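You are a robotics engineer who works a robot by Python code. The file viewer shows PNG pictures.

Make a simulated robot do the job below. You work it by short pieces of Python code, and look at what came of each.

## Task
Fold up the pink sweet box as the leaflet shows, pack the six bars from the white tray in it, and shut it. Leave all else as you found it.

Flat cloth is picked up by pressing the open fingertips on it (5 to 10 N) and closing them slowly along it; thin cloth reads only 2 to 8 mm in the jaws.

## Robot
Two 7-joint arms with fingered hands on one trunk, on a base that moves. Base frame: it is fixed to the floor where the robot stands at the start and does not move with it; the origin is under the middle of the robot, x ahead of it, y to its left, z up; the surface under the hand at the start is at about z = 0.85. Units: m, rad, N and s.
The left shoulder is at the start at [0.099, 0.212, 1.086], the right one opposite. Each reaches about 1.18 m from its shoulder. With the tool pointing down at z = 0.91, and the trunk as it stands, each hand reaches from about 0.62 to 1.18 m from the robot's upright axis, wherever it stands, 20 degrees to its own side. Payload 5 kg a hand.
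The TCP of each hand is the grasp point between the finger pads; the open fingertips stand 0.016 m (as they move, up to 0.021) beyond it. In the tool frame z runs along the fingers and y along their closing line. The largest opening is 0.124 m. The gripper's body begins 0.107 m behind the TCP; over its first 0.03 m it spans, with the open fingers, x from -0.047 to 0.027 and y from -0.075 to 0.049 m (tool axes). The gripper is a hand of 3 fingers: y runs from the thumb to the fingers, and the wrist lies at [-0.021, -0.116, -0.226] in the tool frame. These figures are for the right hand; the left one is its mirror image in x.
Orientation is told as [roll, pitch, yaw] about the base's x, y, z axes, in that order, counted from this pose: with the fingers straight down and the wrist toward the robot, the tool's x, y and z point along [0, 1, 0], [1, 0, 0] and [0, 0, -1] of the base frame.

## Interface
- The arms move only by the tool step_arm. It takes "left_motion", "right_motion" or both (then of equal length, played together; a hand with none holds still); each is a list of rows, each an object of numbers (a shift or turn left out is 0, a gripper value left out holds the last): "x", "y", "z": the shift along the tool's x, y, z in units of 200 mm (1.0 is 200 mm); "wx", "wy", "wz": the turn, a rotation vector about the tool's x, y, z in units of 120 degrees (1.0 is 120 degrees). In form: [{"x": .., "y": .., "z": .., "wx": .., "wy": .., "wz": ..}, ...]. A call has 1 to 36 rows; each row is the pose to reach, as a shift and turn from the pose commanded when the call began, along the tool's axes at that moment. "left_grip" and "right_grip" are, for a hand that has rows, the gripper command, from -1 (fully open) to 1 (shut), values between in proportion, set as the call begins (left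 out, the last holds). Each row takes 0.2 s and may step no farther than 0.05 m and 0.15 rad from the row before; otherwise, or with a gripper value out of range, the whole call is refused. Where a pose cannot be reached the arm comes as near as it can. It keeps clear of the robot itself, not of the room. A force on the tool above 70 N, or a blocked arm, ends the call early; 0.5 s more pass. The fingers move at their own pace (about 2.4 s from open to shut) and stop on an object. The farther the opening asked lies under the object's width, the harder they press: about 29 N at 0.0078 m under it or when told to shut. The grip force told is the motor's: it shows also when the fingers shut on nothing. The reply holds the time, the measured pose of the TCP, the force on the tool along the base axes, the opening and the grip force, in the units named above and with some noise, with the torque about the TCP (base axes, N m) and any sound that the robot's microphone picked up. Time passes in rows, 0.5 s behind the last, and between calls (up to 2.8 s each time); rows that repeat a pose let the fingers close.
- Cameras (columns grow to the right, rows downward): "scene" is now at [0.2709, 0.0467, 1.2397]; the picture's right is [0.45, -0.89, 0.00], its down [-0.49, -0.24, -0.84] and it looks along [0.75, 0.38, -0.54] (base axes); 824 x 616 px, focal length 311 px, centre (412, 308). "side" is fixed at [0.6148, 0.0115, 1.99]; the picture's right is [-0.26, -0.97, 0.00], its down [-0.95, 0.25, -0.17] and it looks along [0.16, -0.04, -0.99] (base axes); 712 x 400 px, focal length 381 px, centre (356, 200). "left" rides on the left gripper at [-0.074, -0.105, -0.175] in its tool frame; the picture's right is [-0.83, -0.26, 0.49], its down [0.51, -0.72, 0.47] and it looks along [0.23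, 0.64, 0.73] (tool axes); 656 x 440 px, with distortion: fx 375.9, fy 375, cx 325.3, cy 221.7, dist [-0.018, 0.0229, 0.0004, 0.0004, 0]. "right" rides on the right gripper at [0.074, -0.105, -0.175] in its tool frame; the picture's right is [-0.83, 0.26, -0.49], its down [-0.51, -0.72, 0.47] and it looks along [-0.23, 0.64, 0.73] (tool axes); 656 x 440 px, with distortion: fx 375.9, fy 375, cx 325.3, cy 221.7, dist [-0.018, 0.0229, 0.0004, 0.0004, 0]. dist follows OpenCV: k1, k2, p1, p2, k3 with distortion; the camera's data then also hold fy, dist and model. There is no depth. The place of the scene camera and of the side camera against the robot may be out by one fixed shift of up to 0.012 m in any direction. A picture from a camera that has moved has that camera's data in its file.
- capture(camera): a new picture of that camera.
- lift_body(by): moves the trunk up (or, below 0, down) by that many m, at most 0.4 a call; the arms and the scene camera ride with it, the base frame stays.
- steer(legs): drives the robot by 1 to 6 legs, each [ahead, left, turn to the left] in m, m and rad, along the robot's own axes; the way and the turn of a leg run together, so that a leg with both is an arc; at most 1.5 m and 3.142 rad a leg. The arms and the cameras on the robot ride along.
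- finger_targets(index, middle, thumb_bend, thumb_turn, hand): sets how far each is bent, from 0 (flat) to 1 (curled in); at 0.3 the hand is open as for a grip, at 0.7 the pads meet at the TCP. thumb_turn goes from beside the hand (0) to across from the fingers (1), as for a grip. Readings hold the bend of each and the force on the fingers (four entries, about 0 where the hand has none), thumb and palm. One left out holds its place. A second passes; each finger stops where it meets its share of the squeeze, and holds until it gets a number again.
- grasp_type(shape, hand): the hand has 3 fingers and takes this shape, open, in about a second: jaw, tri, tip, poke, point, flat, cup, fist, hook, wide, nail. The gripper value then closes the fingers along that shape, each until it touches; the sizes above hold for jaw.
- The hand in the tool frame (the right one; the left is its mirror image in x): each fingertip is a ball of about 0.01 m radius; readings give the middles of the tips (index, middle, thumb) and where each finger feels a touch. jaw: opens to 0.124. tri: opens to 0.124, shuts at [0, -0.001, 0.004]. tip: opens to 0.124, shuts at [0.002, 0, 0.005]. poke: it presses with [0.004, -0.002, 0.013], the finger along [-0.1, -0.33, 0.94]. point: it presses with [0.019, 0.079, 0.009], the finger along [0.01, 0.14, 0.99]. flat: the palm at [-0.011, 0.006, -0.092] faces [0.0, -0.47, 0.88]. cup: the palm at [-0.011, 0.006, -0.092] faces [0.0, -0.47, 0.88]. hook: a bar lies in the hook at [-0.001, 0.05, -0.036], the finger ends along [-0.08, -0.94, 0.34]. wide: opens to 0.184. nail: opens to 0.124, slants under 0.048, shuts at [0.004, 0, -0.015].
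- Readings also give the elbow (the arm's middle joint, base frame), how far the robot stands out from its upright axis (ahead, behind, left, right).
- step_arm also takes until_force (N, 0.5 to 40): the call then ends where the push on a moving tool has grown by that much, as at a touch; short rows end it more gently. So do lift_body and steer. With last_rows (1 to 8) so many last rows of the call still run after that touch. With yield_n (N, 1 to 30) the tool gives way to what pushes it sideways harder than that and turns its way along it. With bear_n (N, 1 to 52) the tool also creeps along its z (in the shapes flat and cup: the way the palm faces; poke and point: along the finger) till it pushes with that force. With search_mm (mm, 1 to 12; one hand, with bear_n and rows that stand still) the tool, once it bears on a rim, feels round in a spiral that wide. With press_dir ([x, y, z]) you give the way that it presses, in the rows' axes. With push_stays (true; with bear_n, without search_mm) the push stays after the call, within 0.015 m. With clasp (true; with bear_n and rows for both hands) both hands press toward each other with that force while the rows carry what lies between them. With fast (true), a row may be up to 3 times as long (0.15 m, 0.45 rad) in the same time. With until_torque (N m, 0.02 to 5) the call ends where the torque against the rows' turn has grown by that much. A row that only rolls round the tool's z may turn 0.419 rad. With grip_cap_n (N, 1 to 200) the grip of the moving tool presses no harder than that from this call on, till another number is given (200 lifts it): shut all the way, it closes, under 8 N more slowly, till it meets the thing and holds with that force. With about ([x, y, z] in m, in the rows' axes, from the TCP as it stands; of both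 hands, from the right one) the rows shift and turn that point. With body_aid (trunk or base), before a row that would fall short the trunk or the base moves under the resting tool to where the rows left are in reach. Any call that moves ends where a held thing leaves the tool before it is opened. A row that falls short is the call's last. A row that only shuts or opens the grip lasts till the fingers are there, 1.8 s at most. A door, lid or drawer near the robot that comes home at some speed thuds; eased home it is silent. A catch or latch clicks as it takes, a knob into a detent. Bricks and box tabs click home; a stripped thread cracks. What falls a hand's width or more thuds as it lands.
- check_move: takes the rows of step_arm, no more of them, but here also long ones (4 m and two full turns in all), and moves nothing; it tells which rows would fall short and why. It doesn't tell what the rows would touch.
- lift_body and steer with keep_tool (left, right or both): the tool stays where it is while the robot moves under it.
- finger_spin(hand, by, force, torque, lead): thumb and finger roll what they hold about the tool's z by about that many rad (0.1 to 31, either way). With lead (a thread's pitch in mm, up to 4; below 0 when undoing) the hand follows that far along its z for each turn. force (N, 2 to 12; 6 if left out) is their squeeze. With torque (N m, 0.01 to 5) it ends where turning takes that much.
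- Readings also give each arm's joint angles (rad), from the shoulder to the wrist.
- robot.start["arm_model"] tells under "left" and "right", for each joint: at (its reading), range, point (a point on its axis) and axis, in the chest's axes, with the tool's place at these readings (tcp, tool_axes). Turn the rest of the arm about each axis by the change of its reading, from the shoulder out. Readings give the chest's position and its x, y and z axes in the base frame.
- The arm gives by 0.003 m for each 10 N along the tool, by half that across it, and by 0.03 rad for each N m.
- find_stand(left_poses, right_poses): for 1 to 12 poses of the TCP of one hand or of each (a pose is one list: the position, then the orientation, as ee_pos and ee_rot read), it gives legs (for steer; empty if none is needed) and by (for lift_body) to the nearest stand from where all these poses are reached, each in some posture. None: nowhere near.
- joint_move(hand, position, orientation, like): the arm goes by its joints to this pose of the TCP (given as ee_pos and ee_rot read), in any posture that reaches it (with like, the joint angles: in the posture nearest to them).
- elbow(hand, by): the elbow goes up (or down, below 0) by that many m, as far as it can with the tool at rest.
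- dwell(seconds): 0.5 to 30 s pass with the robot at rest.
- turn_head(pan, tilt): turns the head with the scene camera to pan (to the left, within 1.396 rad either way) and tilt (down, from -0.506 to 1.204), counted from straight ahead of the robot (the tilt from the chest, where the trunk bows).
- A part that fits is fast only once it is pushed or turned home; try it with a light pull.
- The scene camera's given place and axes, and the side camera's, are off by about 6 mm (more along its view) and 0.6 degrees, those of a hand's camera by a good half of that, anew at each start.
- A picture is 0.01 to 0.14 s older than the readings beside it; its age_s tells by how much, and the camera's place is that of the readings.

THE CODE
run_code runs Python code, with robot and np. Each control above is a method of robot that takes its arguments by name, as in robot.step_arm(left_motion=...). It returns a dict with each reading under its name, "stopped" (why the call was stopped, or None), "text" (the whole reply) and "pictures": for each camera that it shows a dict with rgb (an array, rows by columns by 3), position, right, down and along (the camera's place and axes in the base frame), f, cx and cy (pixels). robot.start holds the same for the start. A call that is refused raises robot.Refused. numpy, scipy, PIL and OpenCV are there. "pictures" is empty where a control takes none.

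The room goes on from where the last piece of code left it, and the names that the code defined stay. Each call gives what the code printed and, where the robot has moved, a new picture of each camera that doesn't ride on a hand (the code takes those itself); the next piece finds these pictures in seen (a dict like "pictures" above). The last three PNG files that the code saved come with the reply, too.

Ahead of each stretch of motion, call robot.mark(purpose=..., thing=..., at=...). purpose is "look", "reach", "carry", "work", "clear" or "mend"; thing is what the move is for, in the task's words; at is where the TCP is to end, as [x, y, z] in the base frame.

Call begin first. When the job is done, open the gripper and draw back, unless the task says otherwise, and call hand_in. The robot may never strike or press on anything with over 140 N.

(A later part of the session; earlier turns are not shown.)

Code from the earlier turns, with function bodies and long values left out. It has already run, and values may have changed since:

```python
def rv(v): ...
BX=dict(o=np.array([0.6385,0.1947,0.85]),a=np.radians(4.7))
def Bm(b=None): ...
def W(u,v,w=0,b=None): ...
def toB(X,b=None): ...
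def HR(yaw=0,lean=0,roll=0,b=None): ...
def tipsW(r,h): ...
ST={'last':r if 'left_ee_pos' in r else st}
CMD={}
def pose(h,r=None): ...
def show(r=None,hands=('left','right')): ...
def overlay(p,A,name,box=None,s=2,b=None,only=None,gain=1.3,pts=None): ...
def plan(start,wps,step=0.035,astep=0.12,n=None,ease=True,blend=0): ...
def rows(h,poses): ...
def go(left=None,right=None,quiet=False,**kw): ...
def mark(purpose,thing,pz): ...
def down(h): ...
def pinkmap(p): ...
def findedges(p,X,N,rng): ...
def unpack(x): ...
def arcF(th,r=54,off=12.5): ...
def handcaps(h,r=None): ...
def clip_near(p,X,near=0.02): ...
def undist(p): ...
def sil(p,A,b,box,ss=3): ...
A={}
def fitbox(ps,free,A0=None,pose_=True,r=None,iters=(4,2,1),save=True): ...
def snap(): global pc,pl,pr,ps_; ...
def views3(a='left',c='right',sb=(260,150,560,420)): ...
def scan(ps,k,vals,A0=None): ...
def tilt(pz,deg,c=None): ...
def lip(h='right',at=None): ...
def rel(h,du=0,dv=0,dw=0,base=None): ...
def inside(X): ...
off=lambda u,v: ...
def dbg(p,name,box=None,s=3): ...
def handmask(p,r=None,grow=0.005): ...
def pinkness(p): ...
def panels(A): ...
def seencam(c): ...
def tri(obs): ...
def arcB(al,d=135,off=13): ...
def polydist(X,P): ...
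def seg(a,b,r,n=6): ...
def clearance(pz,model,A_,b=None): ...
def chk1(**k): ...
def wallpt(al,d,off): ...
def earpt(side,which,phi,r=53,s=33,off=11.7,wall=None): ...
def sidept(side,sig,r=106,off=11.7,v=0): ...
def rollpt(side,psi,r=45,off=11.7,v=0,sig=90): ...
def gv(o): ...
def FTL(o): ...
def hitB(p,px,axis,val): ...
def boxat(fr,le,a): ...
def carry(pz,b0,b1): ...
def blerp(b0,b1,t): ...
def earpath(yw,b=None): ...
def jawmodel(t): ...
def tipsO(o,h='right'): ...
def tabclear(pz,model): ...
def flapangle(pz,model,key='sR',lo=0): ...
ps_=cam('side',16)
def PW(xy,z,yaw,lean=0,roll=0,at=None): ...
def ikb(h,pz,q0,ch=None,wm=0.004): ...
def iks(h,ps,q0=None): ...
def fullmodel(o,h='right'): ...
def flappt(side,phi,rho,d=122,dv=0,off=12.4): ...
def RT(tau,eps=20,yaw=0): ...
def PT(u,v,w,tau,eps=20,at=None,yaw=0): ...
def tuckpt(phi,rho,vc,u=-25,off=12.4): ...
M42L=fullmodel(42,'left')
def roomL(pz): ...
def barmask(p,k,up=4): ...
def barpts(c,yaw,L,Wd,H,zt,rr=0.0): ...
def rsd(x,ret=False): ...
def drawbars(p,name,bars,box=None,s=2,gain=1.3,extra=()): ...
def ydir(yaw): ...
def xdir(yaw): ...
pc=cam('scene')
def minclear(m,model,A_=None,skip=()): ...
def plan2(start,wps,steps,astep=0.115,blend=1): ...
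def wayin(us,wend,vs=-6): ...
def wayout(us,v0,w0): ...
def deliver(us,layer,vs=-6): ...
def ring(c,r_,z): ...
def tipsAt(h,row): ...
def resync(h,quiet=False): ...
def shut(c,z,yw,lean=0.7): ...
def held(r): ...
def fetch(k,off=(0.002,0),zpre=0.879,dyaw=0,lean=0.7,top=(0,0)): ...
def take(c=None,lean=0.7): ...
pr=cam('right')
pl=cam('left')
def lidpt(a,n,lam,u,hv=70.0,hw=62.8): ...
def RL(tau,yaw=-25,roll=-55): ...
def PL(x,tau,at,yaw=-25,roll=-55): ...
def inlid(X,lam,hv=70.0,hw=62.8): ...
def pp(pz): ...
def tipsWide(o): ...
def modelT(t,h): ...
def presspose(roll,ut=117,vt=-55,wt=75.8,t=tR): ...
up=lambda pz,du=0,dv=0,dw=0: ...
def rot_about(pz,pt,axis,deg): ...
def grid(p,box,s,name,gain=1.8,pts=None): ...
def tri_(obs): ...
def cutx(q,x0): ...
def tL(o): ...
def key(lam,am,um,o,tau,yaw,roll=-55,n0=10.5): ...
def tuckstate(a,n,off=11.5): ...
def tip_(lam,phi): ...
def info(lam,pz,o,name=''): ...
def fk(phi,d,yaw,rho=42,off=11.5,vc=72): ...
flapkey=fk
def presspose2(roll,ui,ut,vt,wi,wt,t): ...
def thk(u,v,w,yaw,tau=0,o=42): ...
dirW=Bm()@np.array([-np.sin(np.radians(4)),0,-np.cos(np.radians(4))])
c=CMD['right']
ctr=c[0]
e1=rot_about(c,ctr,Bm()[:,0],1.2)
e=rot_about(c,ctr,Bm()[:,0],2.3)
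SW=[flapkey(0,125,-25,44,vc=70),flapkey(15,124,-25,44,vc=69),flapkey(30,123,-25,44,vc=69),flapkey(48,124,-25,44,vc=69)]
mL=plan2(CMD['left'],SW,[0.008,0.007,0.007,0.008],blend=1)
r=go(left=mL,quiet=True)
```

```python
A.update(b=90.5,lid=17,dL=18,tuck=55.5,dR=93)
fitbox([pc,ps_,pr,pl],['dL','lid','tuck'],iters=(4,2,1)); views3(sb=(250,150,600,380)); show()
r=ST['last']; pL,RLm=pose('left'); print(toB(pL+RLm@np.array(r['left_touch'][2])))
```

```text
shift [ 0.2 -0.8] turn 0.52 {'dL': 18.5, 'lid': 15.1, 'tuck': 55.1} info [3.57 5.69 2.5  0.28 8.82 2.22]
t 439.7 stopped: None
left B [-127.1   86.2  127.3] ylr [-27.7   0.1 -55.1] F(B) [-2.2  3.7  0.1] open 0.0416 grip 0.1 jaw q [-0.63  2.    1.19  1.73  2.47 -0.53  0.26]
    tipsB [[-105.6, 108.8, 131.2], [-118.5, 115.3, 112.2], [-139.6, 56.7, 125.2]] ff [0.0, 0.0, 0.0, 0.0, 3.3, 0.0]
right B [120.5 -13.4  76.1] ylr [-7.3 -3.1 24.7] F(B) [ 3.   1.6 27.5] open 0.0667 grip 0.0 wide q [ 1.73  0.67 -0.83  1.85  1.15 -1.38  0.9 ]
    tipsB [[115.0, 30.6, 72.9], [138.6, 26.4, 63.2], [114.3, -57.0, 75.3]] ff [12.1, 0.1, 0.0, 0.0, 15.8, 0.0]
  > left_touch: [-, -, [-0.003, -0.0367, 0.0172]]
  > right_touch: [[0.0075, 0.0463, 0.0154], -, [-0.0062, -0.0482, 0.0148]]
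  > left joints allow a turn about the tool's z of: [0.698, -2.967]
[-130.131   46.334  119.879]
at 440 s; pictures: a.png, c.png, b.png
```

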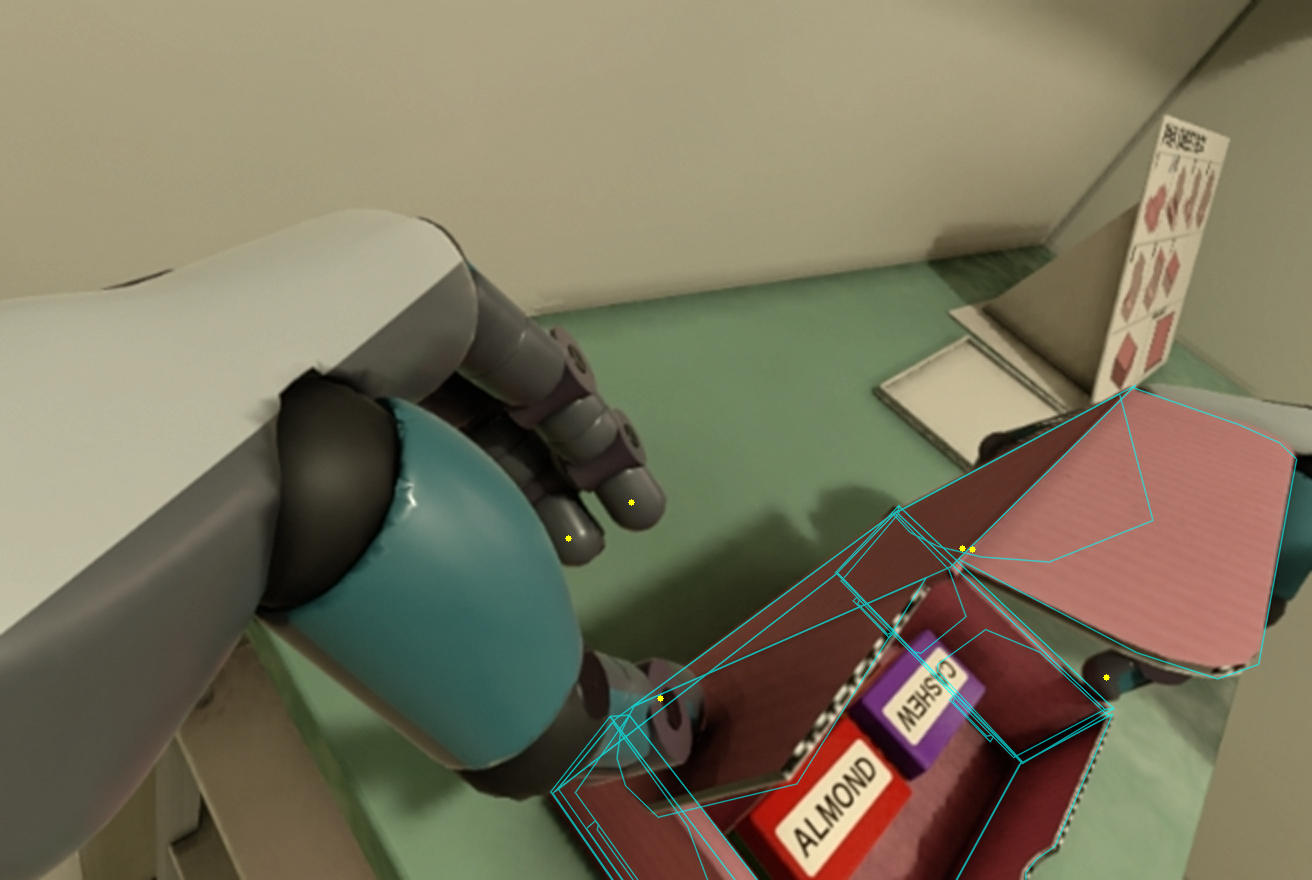

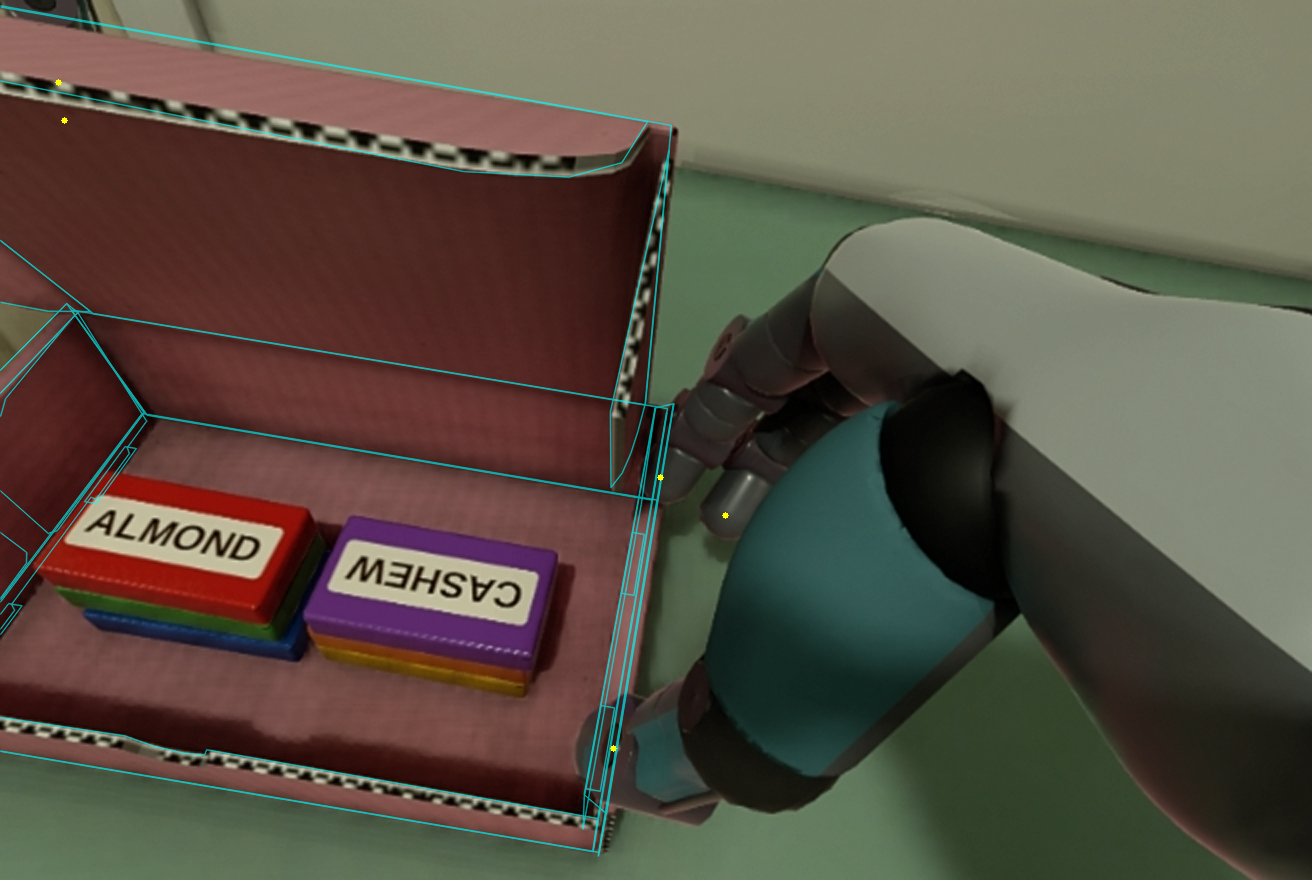

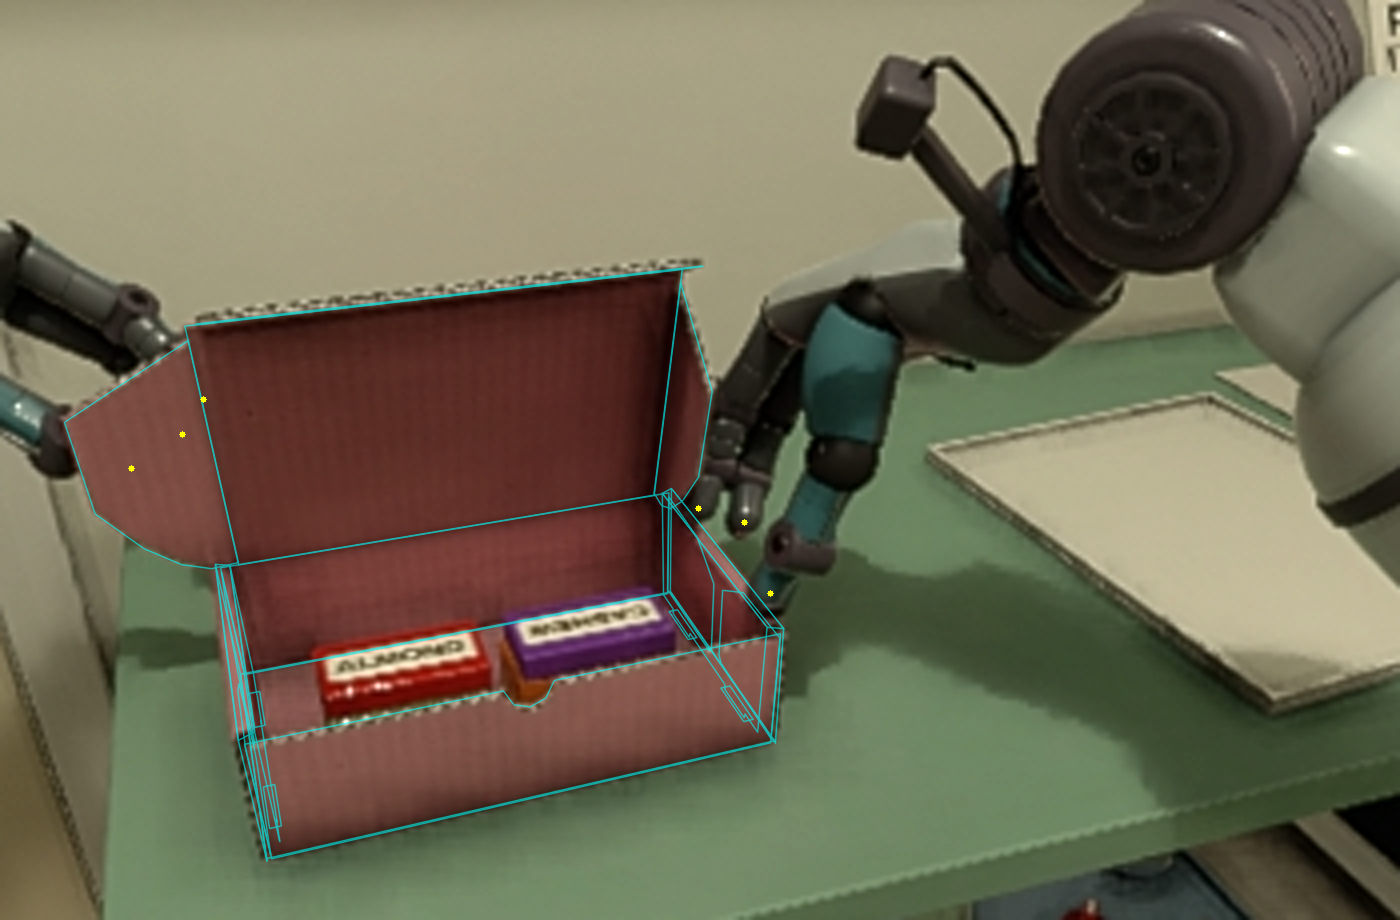

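```python
resync('left')
NAIL=np.array([-0.002,-0.037,0.0165])
def flapx(phi,rho,a,lam,off=1.5):
    f=np.radians(phi); n=-rho*np.sin(f)+off*np.cos(f); return lidpt(a,n,lam,-(104.9+rho*np.cos(f)+off*np.sin(f)),hv=69)
def nailkey(phi,rho,a,lam,yaw,tau=0):
    R=RL(tau,yaw); return W(*flapx(phi,rho,a,lam))-R@NAIL,R
SW=[nailkey(6,35,62,8,-27),nailkey(7,50,65,8,-26),nailkey(24,50,64,11,-26),nailkey(38,49,64,11,-26),nailkey(54,47,65,11,-26)]
mL=plan2(CMD['left'],SW,[0.009,0.008,0.006,0.007,0.007],blend=1)
for pz in mL: print(pp(pz),toB(pz[0]+pz[1]@NAIL).round(1))
print(len(mL),chk1(left=mL))
mark('work','left dust flap',mL[-1])
r=go(left=mL,quiet=True); show()
snap(); A.update(dL=50,lid=11); fitbox([pc,ps_,pr,pl],['dL','lid'],iters=(4,2,1)); views3(sb=(250,150,600,380))
pL,RLm=pose('left'); print([toB(pL+RLm@np.array(x)) for x in r.get('left_touch',[]) if x])
```

```text
left cmd [-125.6   85.6  126.6] [-27.4  -0.  -55. ] meas [-127.1   86.2  127.3] [-27.7   0.1 -55.1]
([-129.2, 89.7, 128.3], [-27.3, -0.0, -55.0]) [-133.1   50.1  120.5]
([-134.2, 94.1, 130.4], [-27.1, -0.0, -55.0]) [-138.    54.5  122.6]
([-140.6, 96.3, 132.3], [-26.7, -0.0, -55.0]) [-144.1   56.7  124.5]
([-146.8, 95.3, 133.4], [-26.3, -0.0, -55.0]) [-150.    55.6  125.6]
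([-150.0, 92.0, 133.3], [-26.0, -0.0, -55.0]) [-153.1   52.3  125.5]
([-150.0, 87.1, 132.3], [-26.0, -0.0, -55.0]) [-153.1   47.4  124.4]
([-148.7, 81.7, 130.9], [-26.0, -0.0, -55.0]) [-151.8   42.   123. ]
([-146.6, 76.3, 129.6], [-26.0, -0.0, -55.0]) [-149.6   36.6  121.8]
([-143.2, 71.0, 128.6], [-26.0, -0.0, -55.0]) [-146.2   31.3  120.7]
([-138.7, 66.3, 127.9], [-26.0, -0.0, -55.0]) [-141.7   26.6  120.1]
([-134.2, 62.5, 127.5], [-26.0, -0.0, -55.0]) [-137.2   22.8  119.7]
([-130.7, 59.8, 127.3], [-26.0, -0.0, -55.0]) [-133.7   20.1  119.5]
12 every row is in reach
t 442.8 stopped: None
left B [-131.7   57.5  128.1] ylr [-26.1   0.2 -55.2] F(B) [-0.5  1.2  0.6] open 0.0419 grip 0.0 jaw q [-0.56  1.95  1.12  1.83  2.39 -0.47  0.36]
    tipsB [[-110.9, 80.7, 132.1], [-123.9, 86.9, 113.0], [-143.4, 27.7, 125.9]] ff [0.1, 0.1, 0.1, 0.0, 1.5, 0.1]
right B [123.5 -16.2  72.1] ylr [-7.2 -5.2 24.6] F(B) [ 6.8  2.5 26.9] open 0.0633 grip 0.1 wide q [ 1.74  0.66 -0.83  1.83  1.17 -1.4   0.89]
    tipsB [[118.8, 24.5, 67.7], [140.9, 22.0, 58.7], [113.7, -58.1, 74.6]] ff [0.1, 0.0, 0.1, 0.1, 26.7, 0.1]
  > left_touch: [-, -, [-0.0045, -0.037, 0.0161]]
  > right_touch: [-, -, [-0.0013, -0.0463, 0.0141]]
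  > left joints allow a turn about the tool's z of: [0.698, -2.967]
shift [-10.4 -17.2] turn 7.31 {'dL': 20.0, 'lid': 11.3} info [3.83 5.11 2.45 0.27 7.7 ]
[array([-117.997,   49.961,  122.459])]
at 443 s; pictures: scene, side, a.png, c.png, b.png
```

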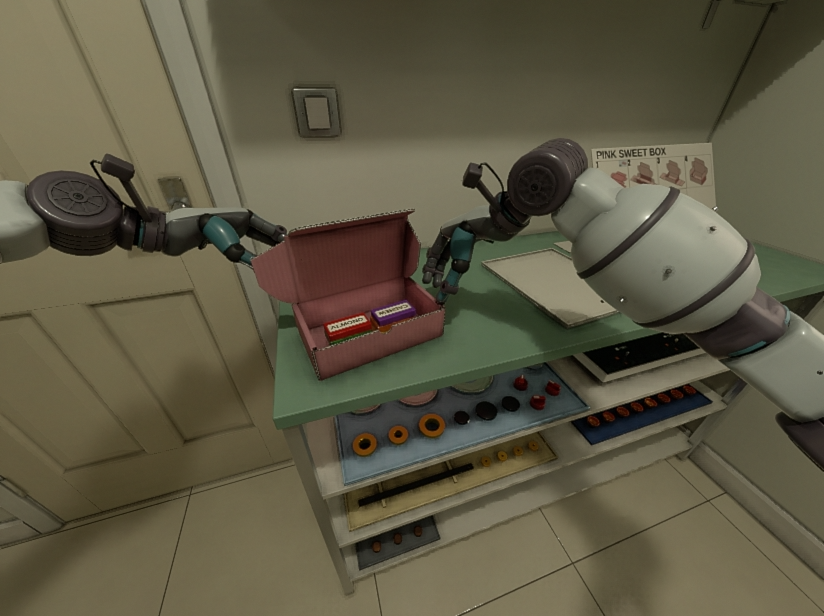

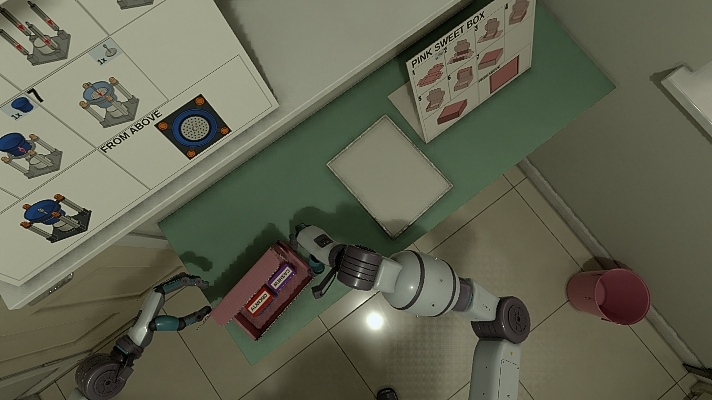

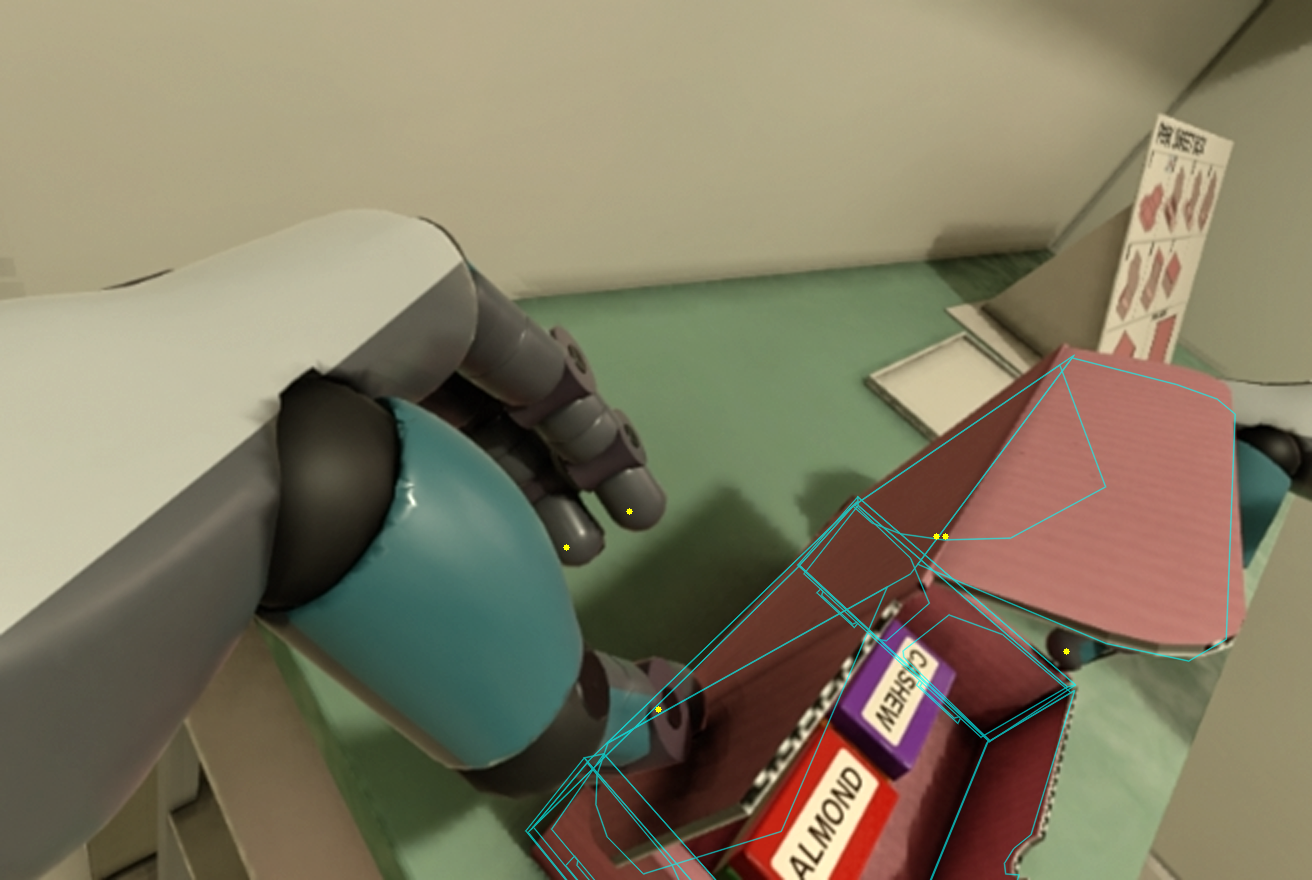

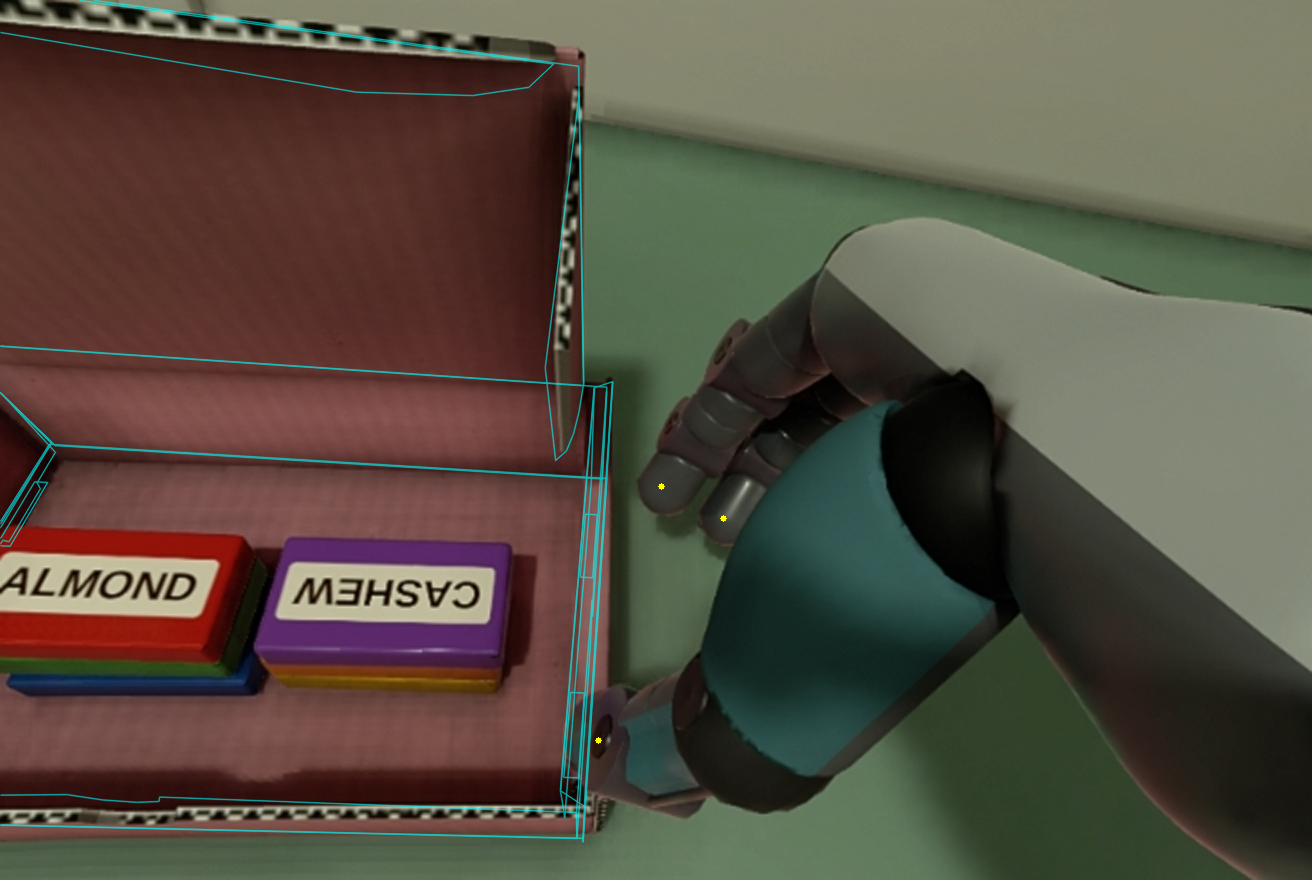

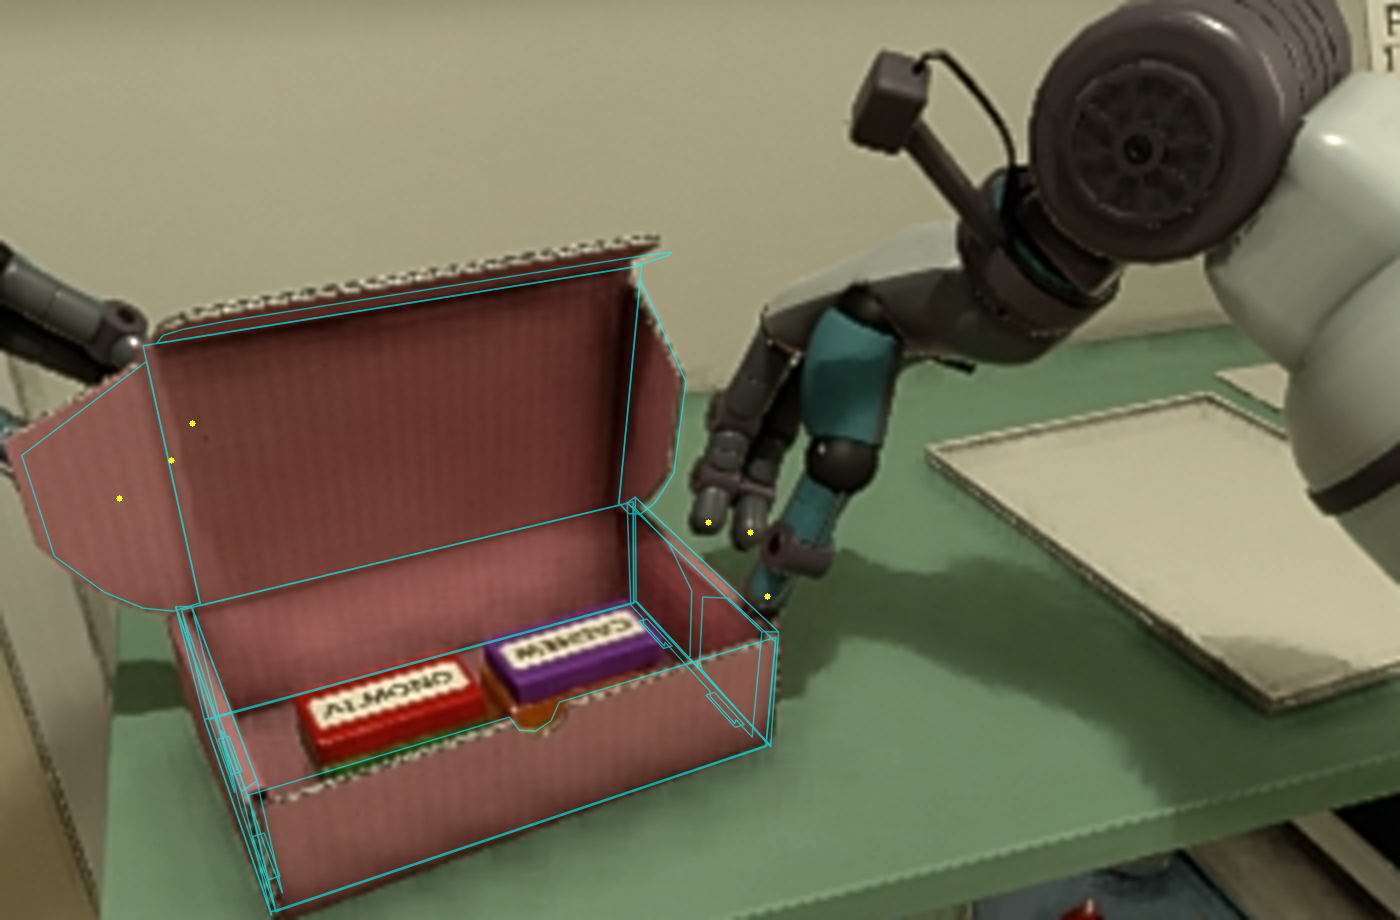

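```python
A.update(dL=13,lid=8,b=90)
fitbox([pc,ps_,pr,pl],['dL','lid','tuck'],iters=(4,2,1)); fitbox([pc,ps_,pr,pl],['dL','lid','tuck','f'],iters=(2,1)); views3(a='side',sb=(240,160,590,390)); print(BX)
for u,v in ((-119,-71),(-119,71),(119,-71),(119,71)): print(u,v,np.round(inside(W(u,v,0))))
tP=np.array([[0.0085,0.0115,0.005],[-0.016,0.0115,0.005],[0,-0.0125,0.004]])
MP=modelT(tP,'right')
def pinch(u,w,lean,roll,yaw=0,b=None,v=-69.5):
    R=rv(Bm(b)[:,0]*np.radians(lean))@HR(yaw,0,roll,b); return W(u,v,w,b)-R@np.array([0,0,0.004]),R
for u in (-60,-35):
  for roll in (45,60,72):
    for lean in (0,15,25):
        w=55-8.5*np.sin(np.radians(roll))-11.5*np.sin(np.radians(lean)); pz=pinch(u,w,lean,roll)
        o=[]
        for lam in (35,40,45,50):
            cl=clearance(pz,MP,dict(A,lid=lam,b=90,dL=92,tuck=55)); 
            P_=panels(dict(A,lid=lam,b=90,dL=92,tuck=55)); best=99
            for k,pts in MP.items():
                X=toB(pz[0]+np.array([p for p,r_ in pts])@pz[1].T); rr=np.array([r_ for p,r_ in pts])
                best=min(best,min((polydist(X,P_[n])-rr-1.5).min() for n in ('lid','tuck','dR','dL')))
            o.append(round(best))
        wr=toB(pz[0]+pz[1]@np.array([-0.021,-0.116,-0.226]))
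        print(u,roll,lean,'w %.0f'%w,o,'wrist',wr.round(0),np.round(inside(W(*wr))),{k:v for k,v in cl.items() if k in('palm',)})
```

```text
shift [ 1.1 -2.1] turn 1.56 {'dL': 9.1, 'lid': 12.2, 'tuck': 50.3} info [3.87 5.58 2.58 0.22 9.35 2.48]
shift [0.1 0.1] turn 0.03 {'dL': 9.3, 'lid': 12.2, 'tuck': 50.2, 'f': 87.1} info [3.93 5.56 2.58 0.28 9.47 2.47 1.49]
{'o': array([0.611, 0.264, 0.854]), 'a': np.float64(0.5729622575031119)}
-119 -71 [49. 63.]
-119 71 [189.  36.]
119 -71 [ 94. 297.]
119 71 [234. 270.]
-60 45 0 w 49 [11, -2, -14, -21] wrist [ 117. -185.  197.] [-19. 317.] {'palm': (-21.0, 'tuck')}
-60 45 15 w 46 [19, 6, -6, -18] wrist [ 117. -220.  159.] [-52. 323.] {'palm': (-17.6, 'tuck')}
-60 45 25 w 44 [20, 7, -4, -16] wrist [ 117. -237.  129.] [-69. 326.] {'palm': (-16.4, 'tuck')}
-60 60 0 w 48 [36, 23, 8, -6] wrist [ 150. -185.  144.] [-13. 348.] {'palm': (-6.3, 'tuck')}
-60 60 15 w 45 [39, 29, 17, 3] wrist [ 150. -207.  108.] [-33. 352.] {'palm': (3.3, 'tuck')}
-60 60 25 w 43 [39, 28, 17, 6] wrist [ 150. -216.   81.] [-42. 354.] {'palm': (1.7, 'f')}
-60 72 0 w 47 [42, 37, 32, 19] wrist [ 165. -185.   98.] [-10. 364.] {'palm': (-18.2, 'f')}
-60 72 15 w 44 [44, 41, 37, 27] wrist [ 165. -195.   63.] [-19. 365.] {'palm': (-17.0, 'f')}
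-60 72 25 w 42 [45, 42, 36, 26] wrist [ 165. -196.   39.] [-20. 366.] {'palm': (-13.6, 'f')}
-35 45 0 w 49 [11, -2, -14, -21] wrist [ 142. -186.  197.] [-14. 341.] {'palm': (-21.0, 'tuck')}
-35 45 15 w 46 [19, 6, -6, -18] wrist [ 142. -220.  159.] [-48. 348.] {'palm': (-17.6, 'tuck')}
-35 45 25 w 44 [20, 7, -4, -16] wrist [ 142. -237.  129.] [-65. 351.] {'palm': (-16.4, 'tuck')}
-35 60 0 w 48 [21, 15, 8, -6] wrist [ 175. -186.  144.] [ -8. 373.] {'palm': (-6.3, 'tuck')}
-35 60 15 w 45 [24, 20, 15, 3] wrist [ 175. -207.  108.] [-29. 377.] {'palm': (3.3, 'tuck')}
-35 60 25 w 43 [27, 22, 17, 6] wrist [ 175. -216.   81.] [-37. 378.] {'palm': (1.7, 'f')}
-35 72 0 w 47 [22, 16, 12, 9] wrist [ 190. -186.   98.] [ -5. 388.] {'palm': (-18.2, 'f')}
-35 72 15 w 44 [24, 20, 16, 13] wrist [ 190. -195.   63.] [-14. 390.] {'palm': (-17.0, 'f')}
-35 72 25 w 42 [25, 21, 17, 13] wrist [ 190. -196.   39.] [-15. 390.] {'palm': (-13.6, 'f')}
at 443 s; pictures: a.png, c.png, b.png
```

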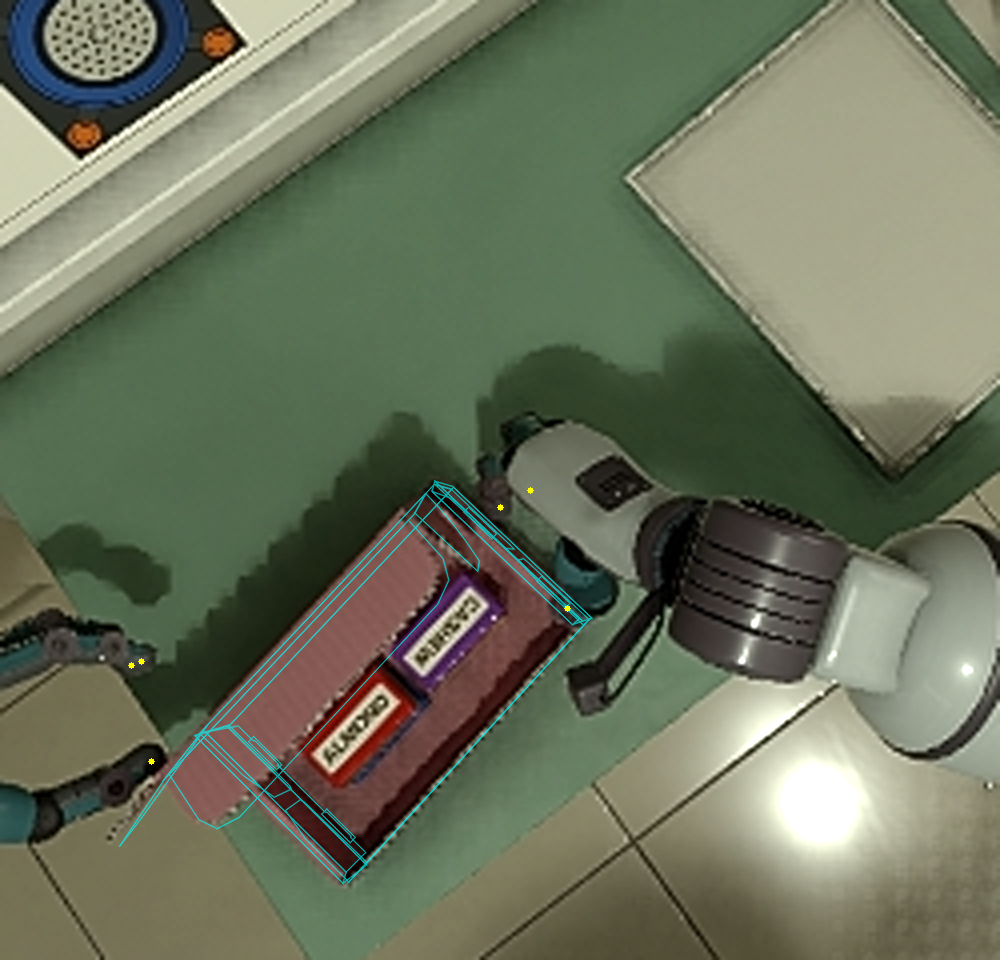

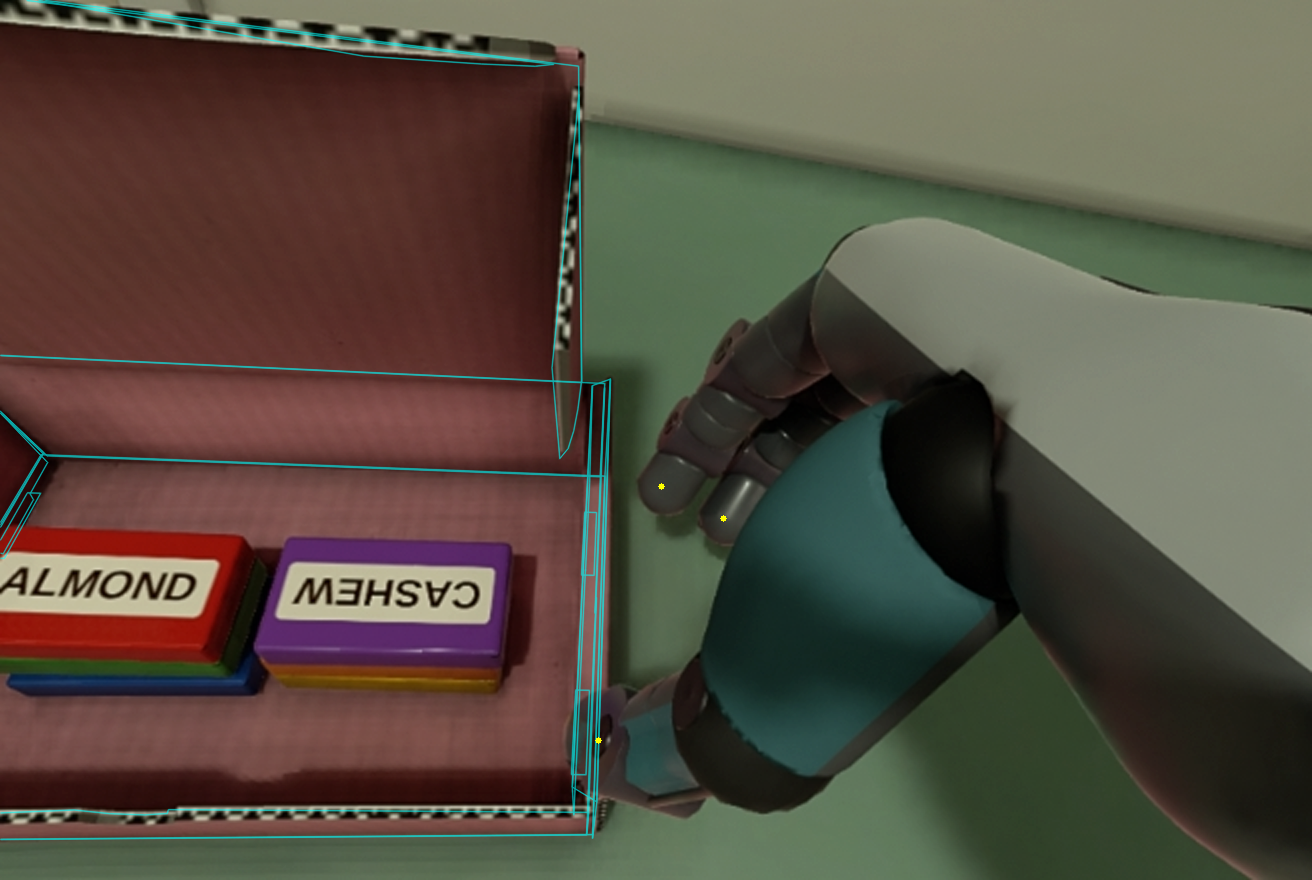

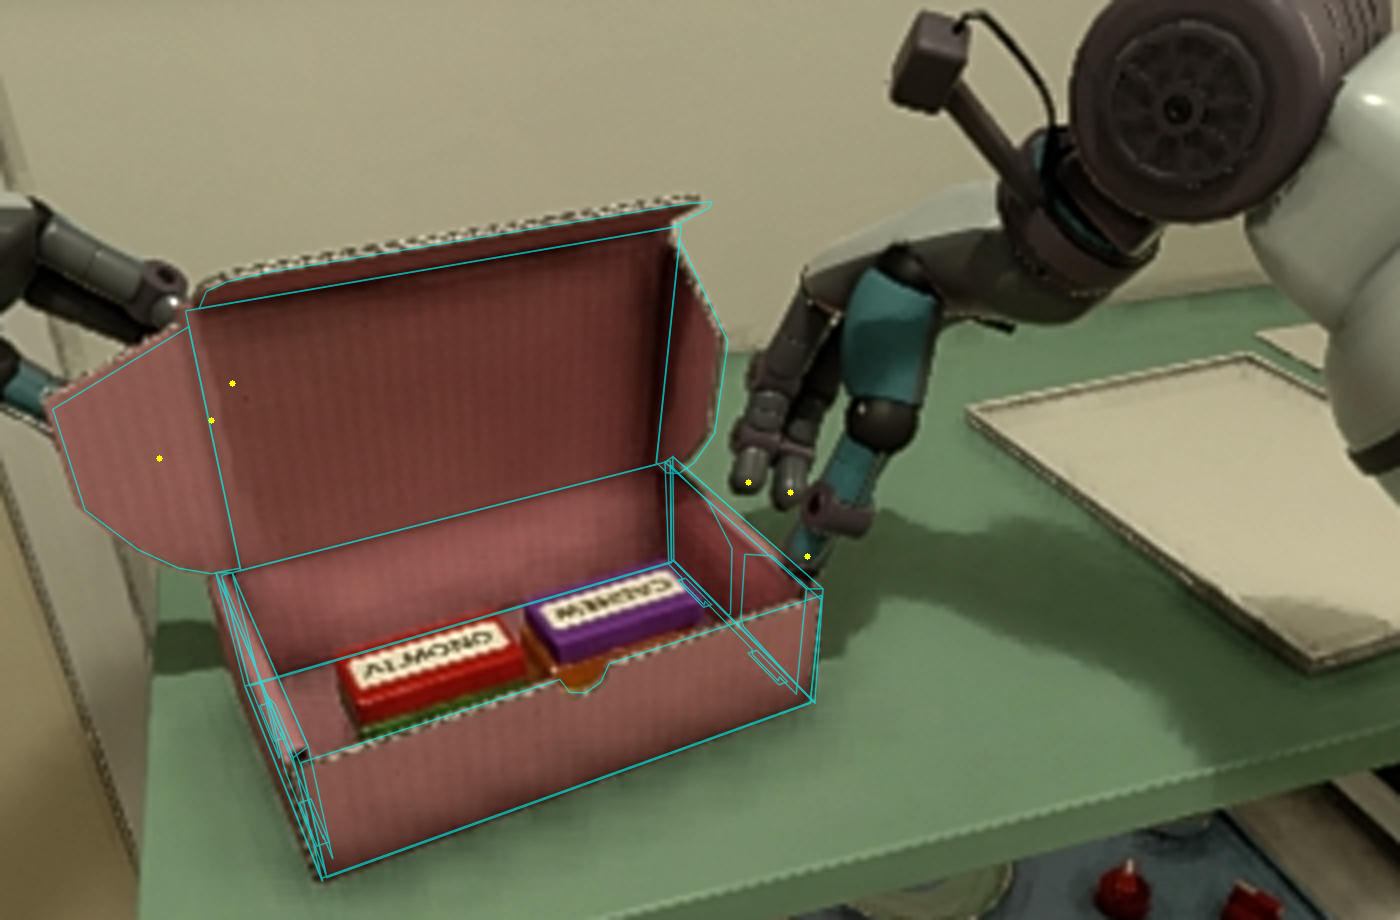

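```python
resync('right'); resync('left')
A.update(tuck=55,f=88)
UP,LEAN,ROLL=-60,13,57
wP=55-8.5*np.sin(np.radians(ROLL))-11.5*np.sin(np.radians(LEAN)); PIN=pinch(UP,wP,LEAN,ROLL)
def turned(b,piv,deg,du,dv):
    Q=rv([0,0,np.radians(deg)]); return dict(o=piv+Q@(b['o']-piv)+Bm(b)@np.array([du,dv,0])/1000,a=b['a']+np.radians(deg))
B2=turned(BX,W(UP,-69,0),-13,18,48); print(B2,[np.round(inside(W(u,v,0,B2))).tolist() for u,v in ((-119,-71),(-119,71),(119,-71),(119,71))])
c=CMD['right']; a1=(pose('right')[0]+np.array([0,0,0.006]),c[1])
wps=[a1,up(a1,2,-8,20),pinch(95,106,6,36,-10,v=-78),pinch(0,100,11,52,-2,v=-76),pinch(UP+22,78,LEAN,ROLL),up(PIN,4,0,8),PIN]
mR=plan2(c,wps,[0.02,0.02,0.032,0.032,0.022,0.014,0.008],astep=0.10)
def barclear(pz,M):
    best=99
    for k,pts in M.items():
        X=toB(pz[0]+np.array([p for p,r_ in pts])@pz[1].T); rr=np.array([r_ for p,r_ in pts])
        d=np.linalg.norm(np.maximum(0,np.abs(X-[0,-7,20.5])-[78,18,20.5]),axis=1)-rr; best=min(best,d.min())
    return round(best,1)
for i,pz in enumerate(mR):
    o=max(26,63-11*(i+1)); M=modelT(tipsWide(o),'right'); print('R',i,pp(pz),minclear([pz],M),barclear(pz,M))
Bsave=dict(BX); BX.update(B2); LW=nailkey(-22,54,66,8,-26); PIN2=pinch(UP,wP,LEAN,ROLL); BX.update(Bsave)
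mL=plan2(CMD['left'],[up(CMD['left'],-6,22,2),LW],[0.016,0.022])
for pz in mL: print('L',pp(pz),minclear([pz],M42L,dict(A,lid=8)),round(roomL(pz)[0]))
print(chk1(left=mL,right=mR)); print(chk1(right=mR+plan(PIN,[PIN2],n=4)))
```

```text
right cmd [128.5 -13.6  56.3] [-16.7  -3.4  24.2] meas [131.4 -17.6  72.1] [-16.1  -5.2  24.6]
left cmd [-108.2   96.9  127.2] [-34.9  -0.  -55. ] meas [-109.4   94.6  128.1] [-34.9   0.2 -55.2]
{'o': array([0.656, 0.255, 0.854]), 'a': np.float64(0.3460694547438491)} [[113.0, 70.0], [255.0, 75.0], [104.0, 308.0], [246.0, 313.0]]
R 0 ([130.1, -16.3, 68.9], [-16.7, -3.4, 24.2]) [(-8.6, 'th', 'pR')] 43.7
R 1 ([131.0, -22.0, 84.3], [-16.7, -3.4, 24.2]) [(5.8, 'th', 'sR')] 54.0
R 2 ([127.4, -32.7, 96.7], [-15.9, -2.6, 25.6]) [(16.7, 'idx', 'dR')] 61.2
R 3 ([118.0, -48.3, 102.8], [-13.6, 0.4, 29.8]) [(15.8, 'idx', 'dR')] 61.6
R 4 ([105.3, -64.5, 106.1], [-11.5, 3.5, 34.0]) [(18.4, 'idx', 'dR')] 60.5
R 5 ([87.6, -75.2, 107.6], [-9.4, 6.2, 38.1]) [(20.3, 'idx', 'dR')] 55.9
R 6 ([62.8, -77.9, 106.7], [-7.0, 7.5, 42.7]) [(19.9, 'idx', 'dR')] 51.6
R 7 ([34.9, -77.3, 104.7], [-4.6, 9.0, 47.3]) [(23.1, 'mid', 'dR')] 49.1
R 8 ([9.0, -76.1, 100.8], [-2.3, 10.7, 51.8]) [(22.1, 'mid', 'f')] 45.0
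R 9 ([-12.4, -73.7, 92.7], [-1.2, 11.8, 54.3]) [(18.9, 'mid', 'f')] 36.8
R 10 ([-29.1, -71.2, 82.1], [-0.2, 12.8, 56.6]) [(12.5, 'th', 'f')] 26.5
R 11 ([-40.7, -70.1, 71.1], [0.0, 13.0, 57.0]) [(8.7, 'th', 'f')] 17.1
R 12 ([-48.6, -70.0, 60.6], [0.0, 13.0, 57.0]) [(8.9, 'th', 'f')] 10.6
R 13 ([-53.8, -70.0, 52.5], [0.0, 13.0, 57.0]) [(9.2, 'th', 'f')] 5.9
R 14 ([-56.6, -70.0, 47.4], [0.0, 13.0, 57.0]) [(9.4, 'th', 'f')] 2.2
L ([-110.7, 106.2, 128.0], [-34.9, -0.0, -55.0]) [(8.6, 'th', 'dL')] 178
L ([-111.4, 119.8, 129.5], [-34.9, -0.0, -55.0]) [(22.2, 'th', 'dL')] 166
L ([-106.9, 137.2, 131.9], [-36.0, -0.0, -55.0]) [(39.2, 'th', 'dL')] 149
L ([-99.6, 155.8, 134.7], [-37.2, -0.0, -55.0]) [(57.0, 'th', 'lid')] 128
L ([-93.1, 172.3, 137.2], [-38.4, -0.0, -55.0]) [(73.3, 'th', 'lid')] 110
L ([-88.3, 184.6, 139.0], [-39.0, -0.0, -55.0]) [(85.7, 'th', 'dL')] 96
every row is in reach
every row is in reach
at 443 s; pictures: scene, side
```

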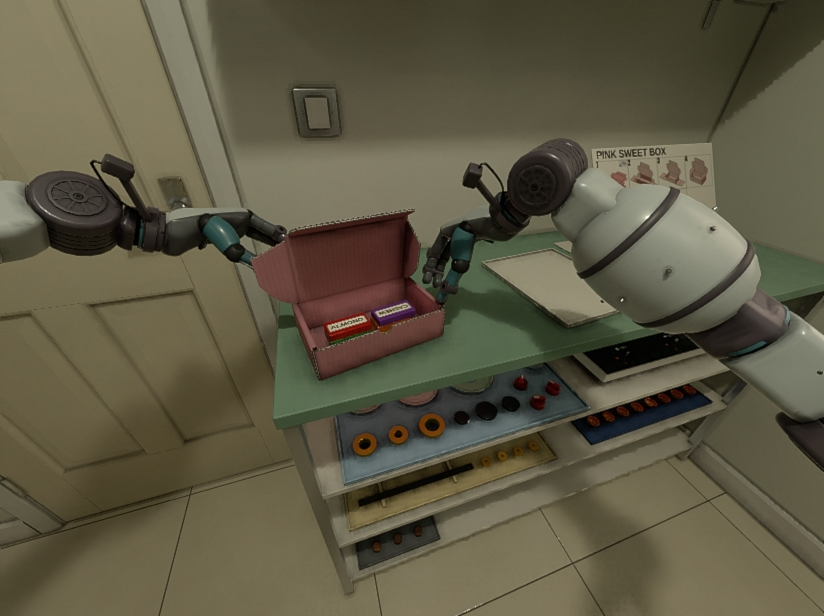

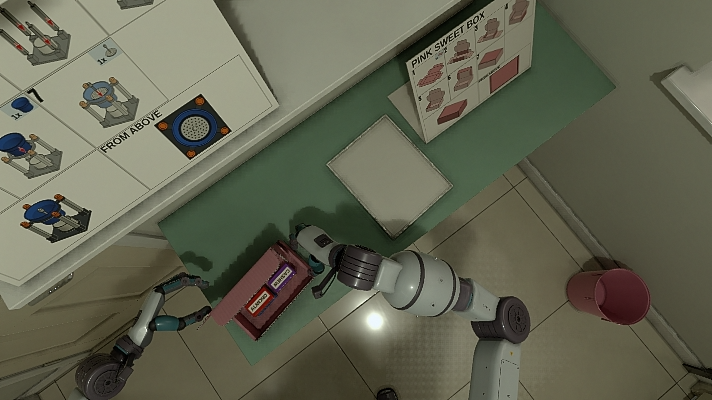

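```python
wps=[a1,up(a1,2,-8,20),pinch(95,106,6,36,-10,v=-78),pinch(0,100,11,52,-2,v=-76),pinch(UP+24,87,LEAN,ROLL,v=-72)]
mR=plan2(c,wps,[0.022,0.02,0.032,0.032,0.018],astep=0.10)
print(len(mR),chk1(left=mL,right=mR))
mark('mend','pink sweet box',mR[-1])
r=go(left=mL,right=mR,right_grip=1-2*22/184)
snap(); fitbox([pc,ps_,pr,pl],['dL','lid','tuck'],iters=(4,2,1)); views3(a='side',sb=(240,160,590,390)); show()
```

```text
12 every row is in reach
t 445.7 stopped: None
left B [-89.6 183.3 139.2] ylr [-38.7  -0.2 -55.1] F(B) [ 0.  -0.1 -0.1] open 0.0418 grip 0.1 jaw q [-0.7   2.1   1.27  1.5   2.59 -0.67  0.12]
    tipsB [[-64.1, 201.3, 143.0], [-75.6, 210.1, 123.9], [-106.9, 156.0, 138.3]] ff [0.0, 0.0, 0.0, 0.1, 0.0, 0.1]
right B [-33.6 -72.9  89.5] ylr [ 0.  12.8 57. ] F(B) [0.9 0.1 0.1] open 0.023 grip 0.1 wide q [ 1.36  0.62 -0.64  2.05  1.44 -0.89  0.7 ]
    tipsB [[-42.3, -53.9, 97.8], [-28.5, -49.6, 79.8], [-36.5, -93.9, 83.4]] ff [0.1, 0.1, 0.1, 0.0, 0.0, 0.0]
  > left joints allow a turn about the tool's z of: [0.873, -2.269]
  > right joints allow a turn about the tool's z of: [2.443, -3.491]
shift [-0.3 -0.2] turn 0.25 {'dL': 4.5, 'lid': 5.4, 'tuck': 55.8} info [3.73 3.59 2.13 0.89 5.55 2.3 ]
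t 445.7 stopped: None
left B [-88.5 183.9 139.2] ylr [-38.9  -0.2 -55.1] F(B) [ 0.  -0.1 -0.1] open 0.0418 grip 0.1 jaw q [-0.7   2.1   1.27  1.5   2.59 -0.67  0.12]
    tipsB [[-63.0, 201.8, 143.0], [-74.4, 210.7, 123.9], [-105.9, 156.6, 138.3]] ff [0.0, 0.0, 0.0, 0.1, 0.0, 0.1]
right B [-33.7 -72.5  89.5] ylr [-0.2 12.8 57. ] F(B) [0.9 0.1 0.1] open 0.023 grip 0.1 wide q [ 1.36  0.62 -0.64  2.05  1.44 -0.89  0.7 ]
    tipsB [[-42.3, -53.5, 97.8], [-28.4, -49.3, 79.8], [-36.6, -93.5, 83.4]] ff [0.1, 0.1, 0.1, 0.0, 0.0, 0.0]
  > left joints allow a turn about the tool's z of: [0.873, -2.269]
  > right joints allow a turn about the tool's z of: [2.443, -3.491]
at 446 s; pictures: scene, side, a.png, c.png, b.png
```

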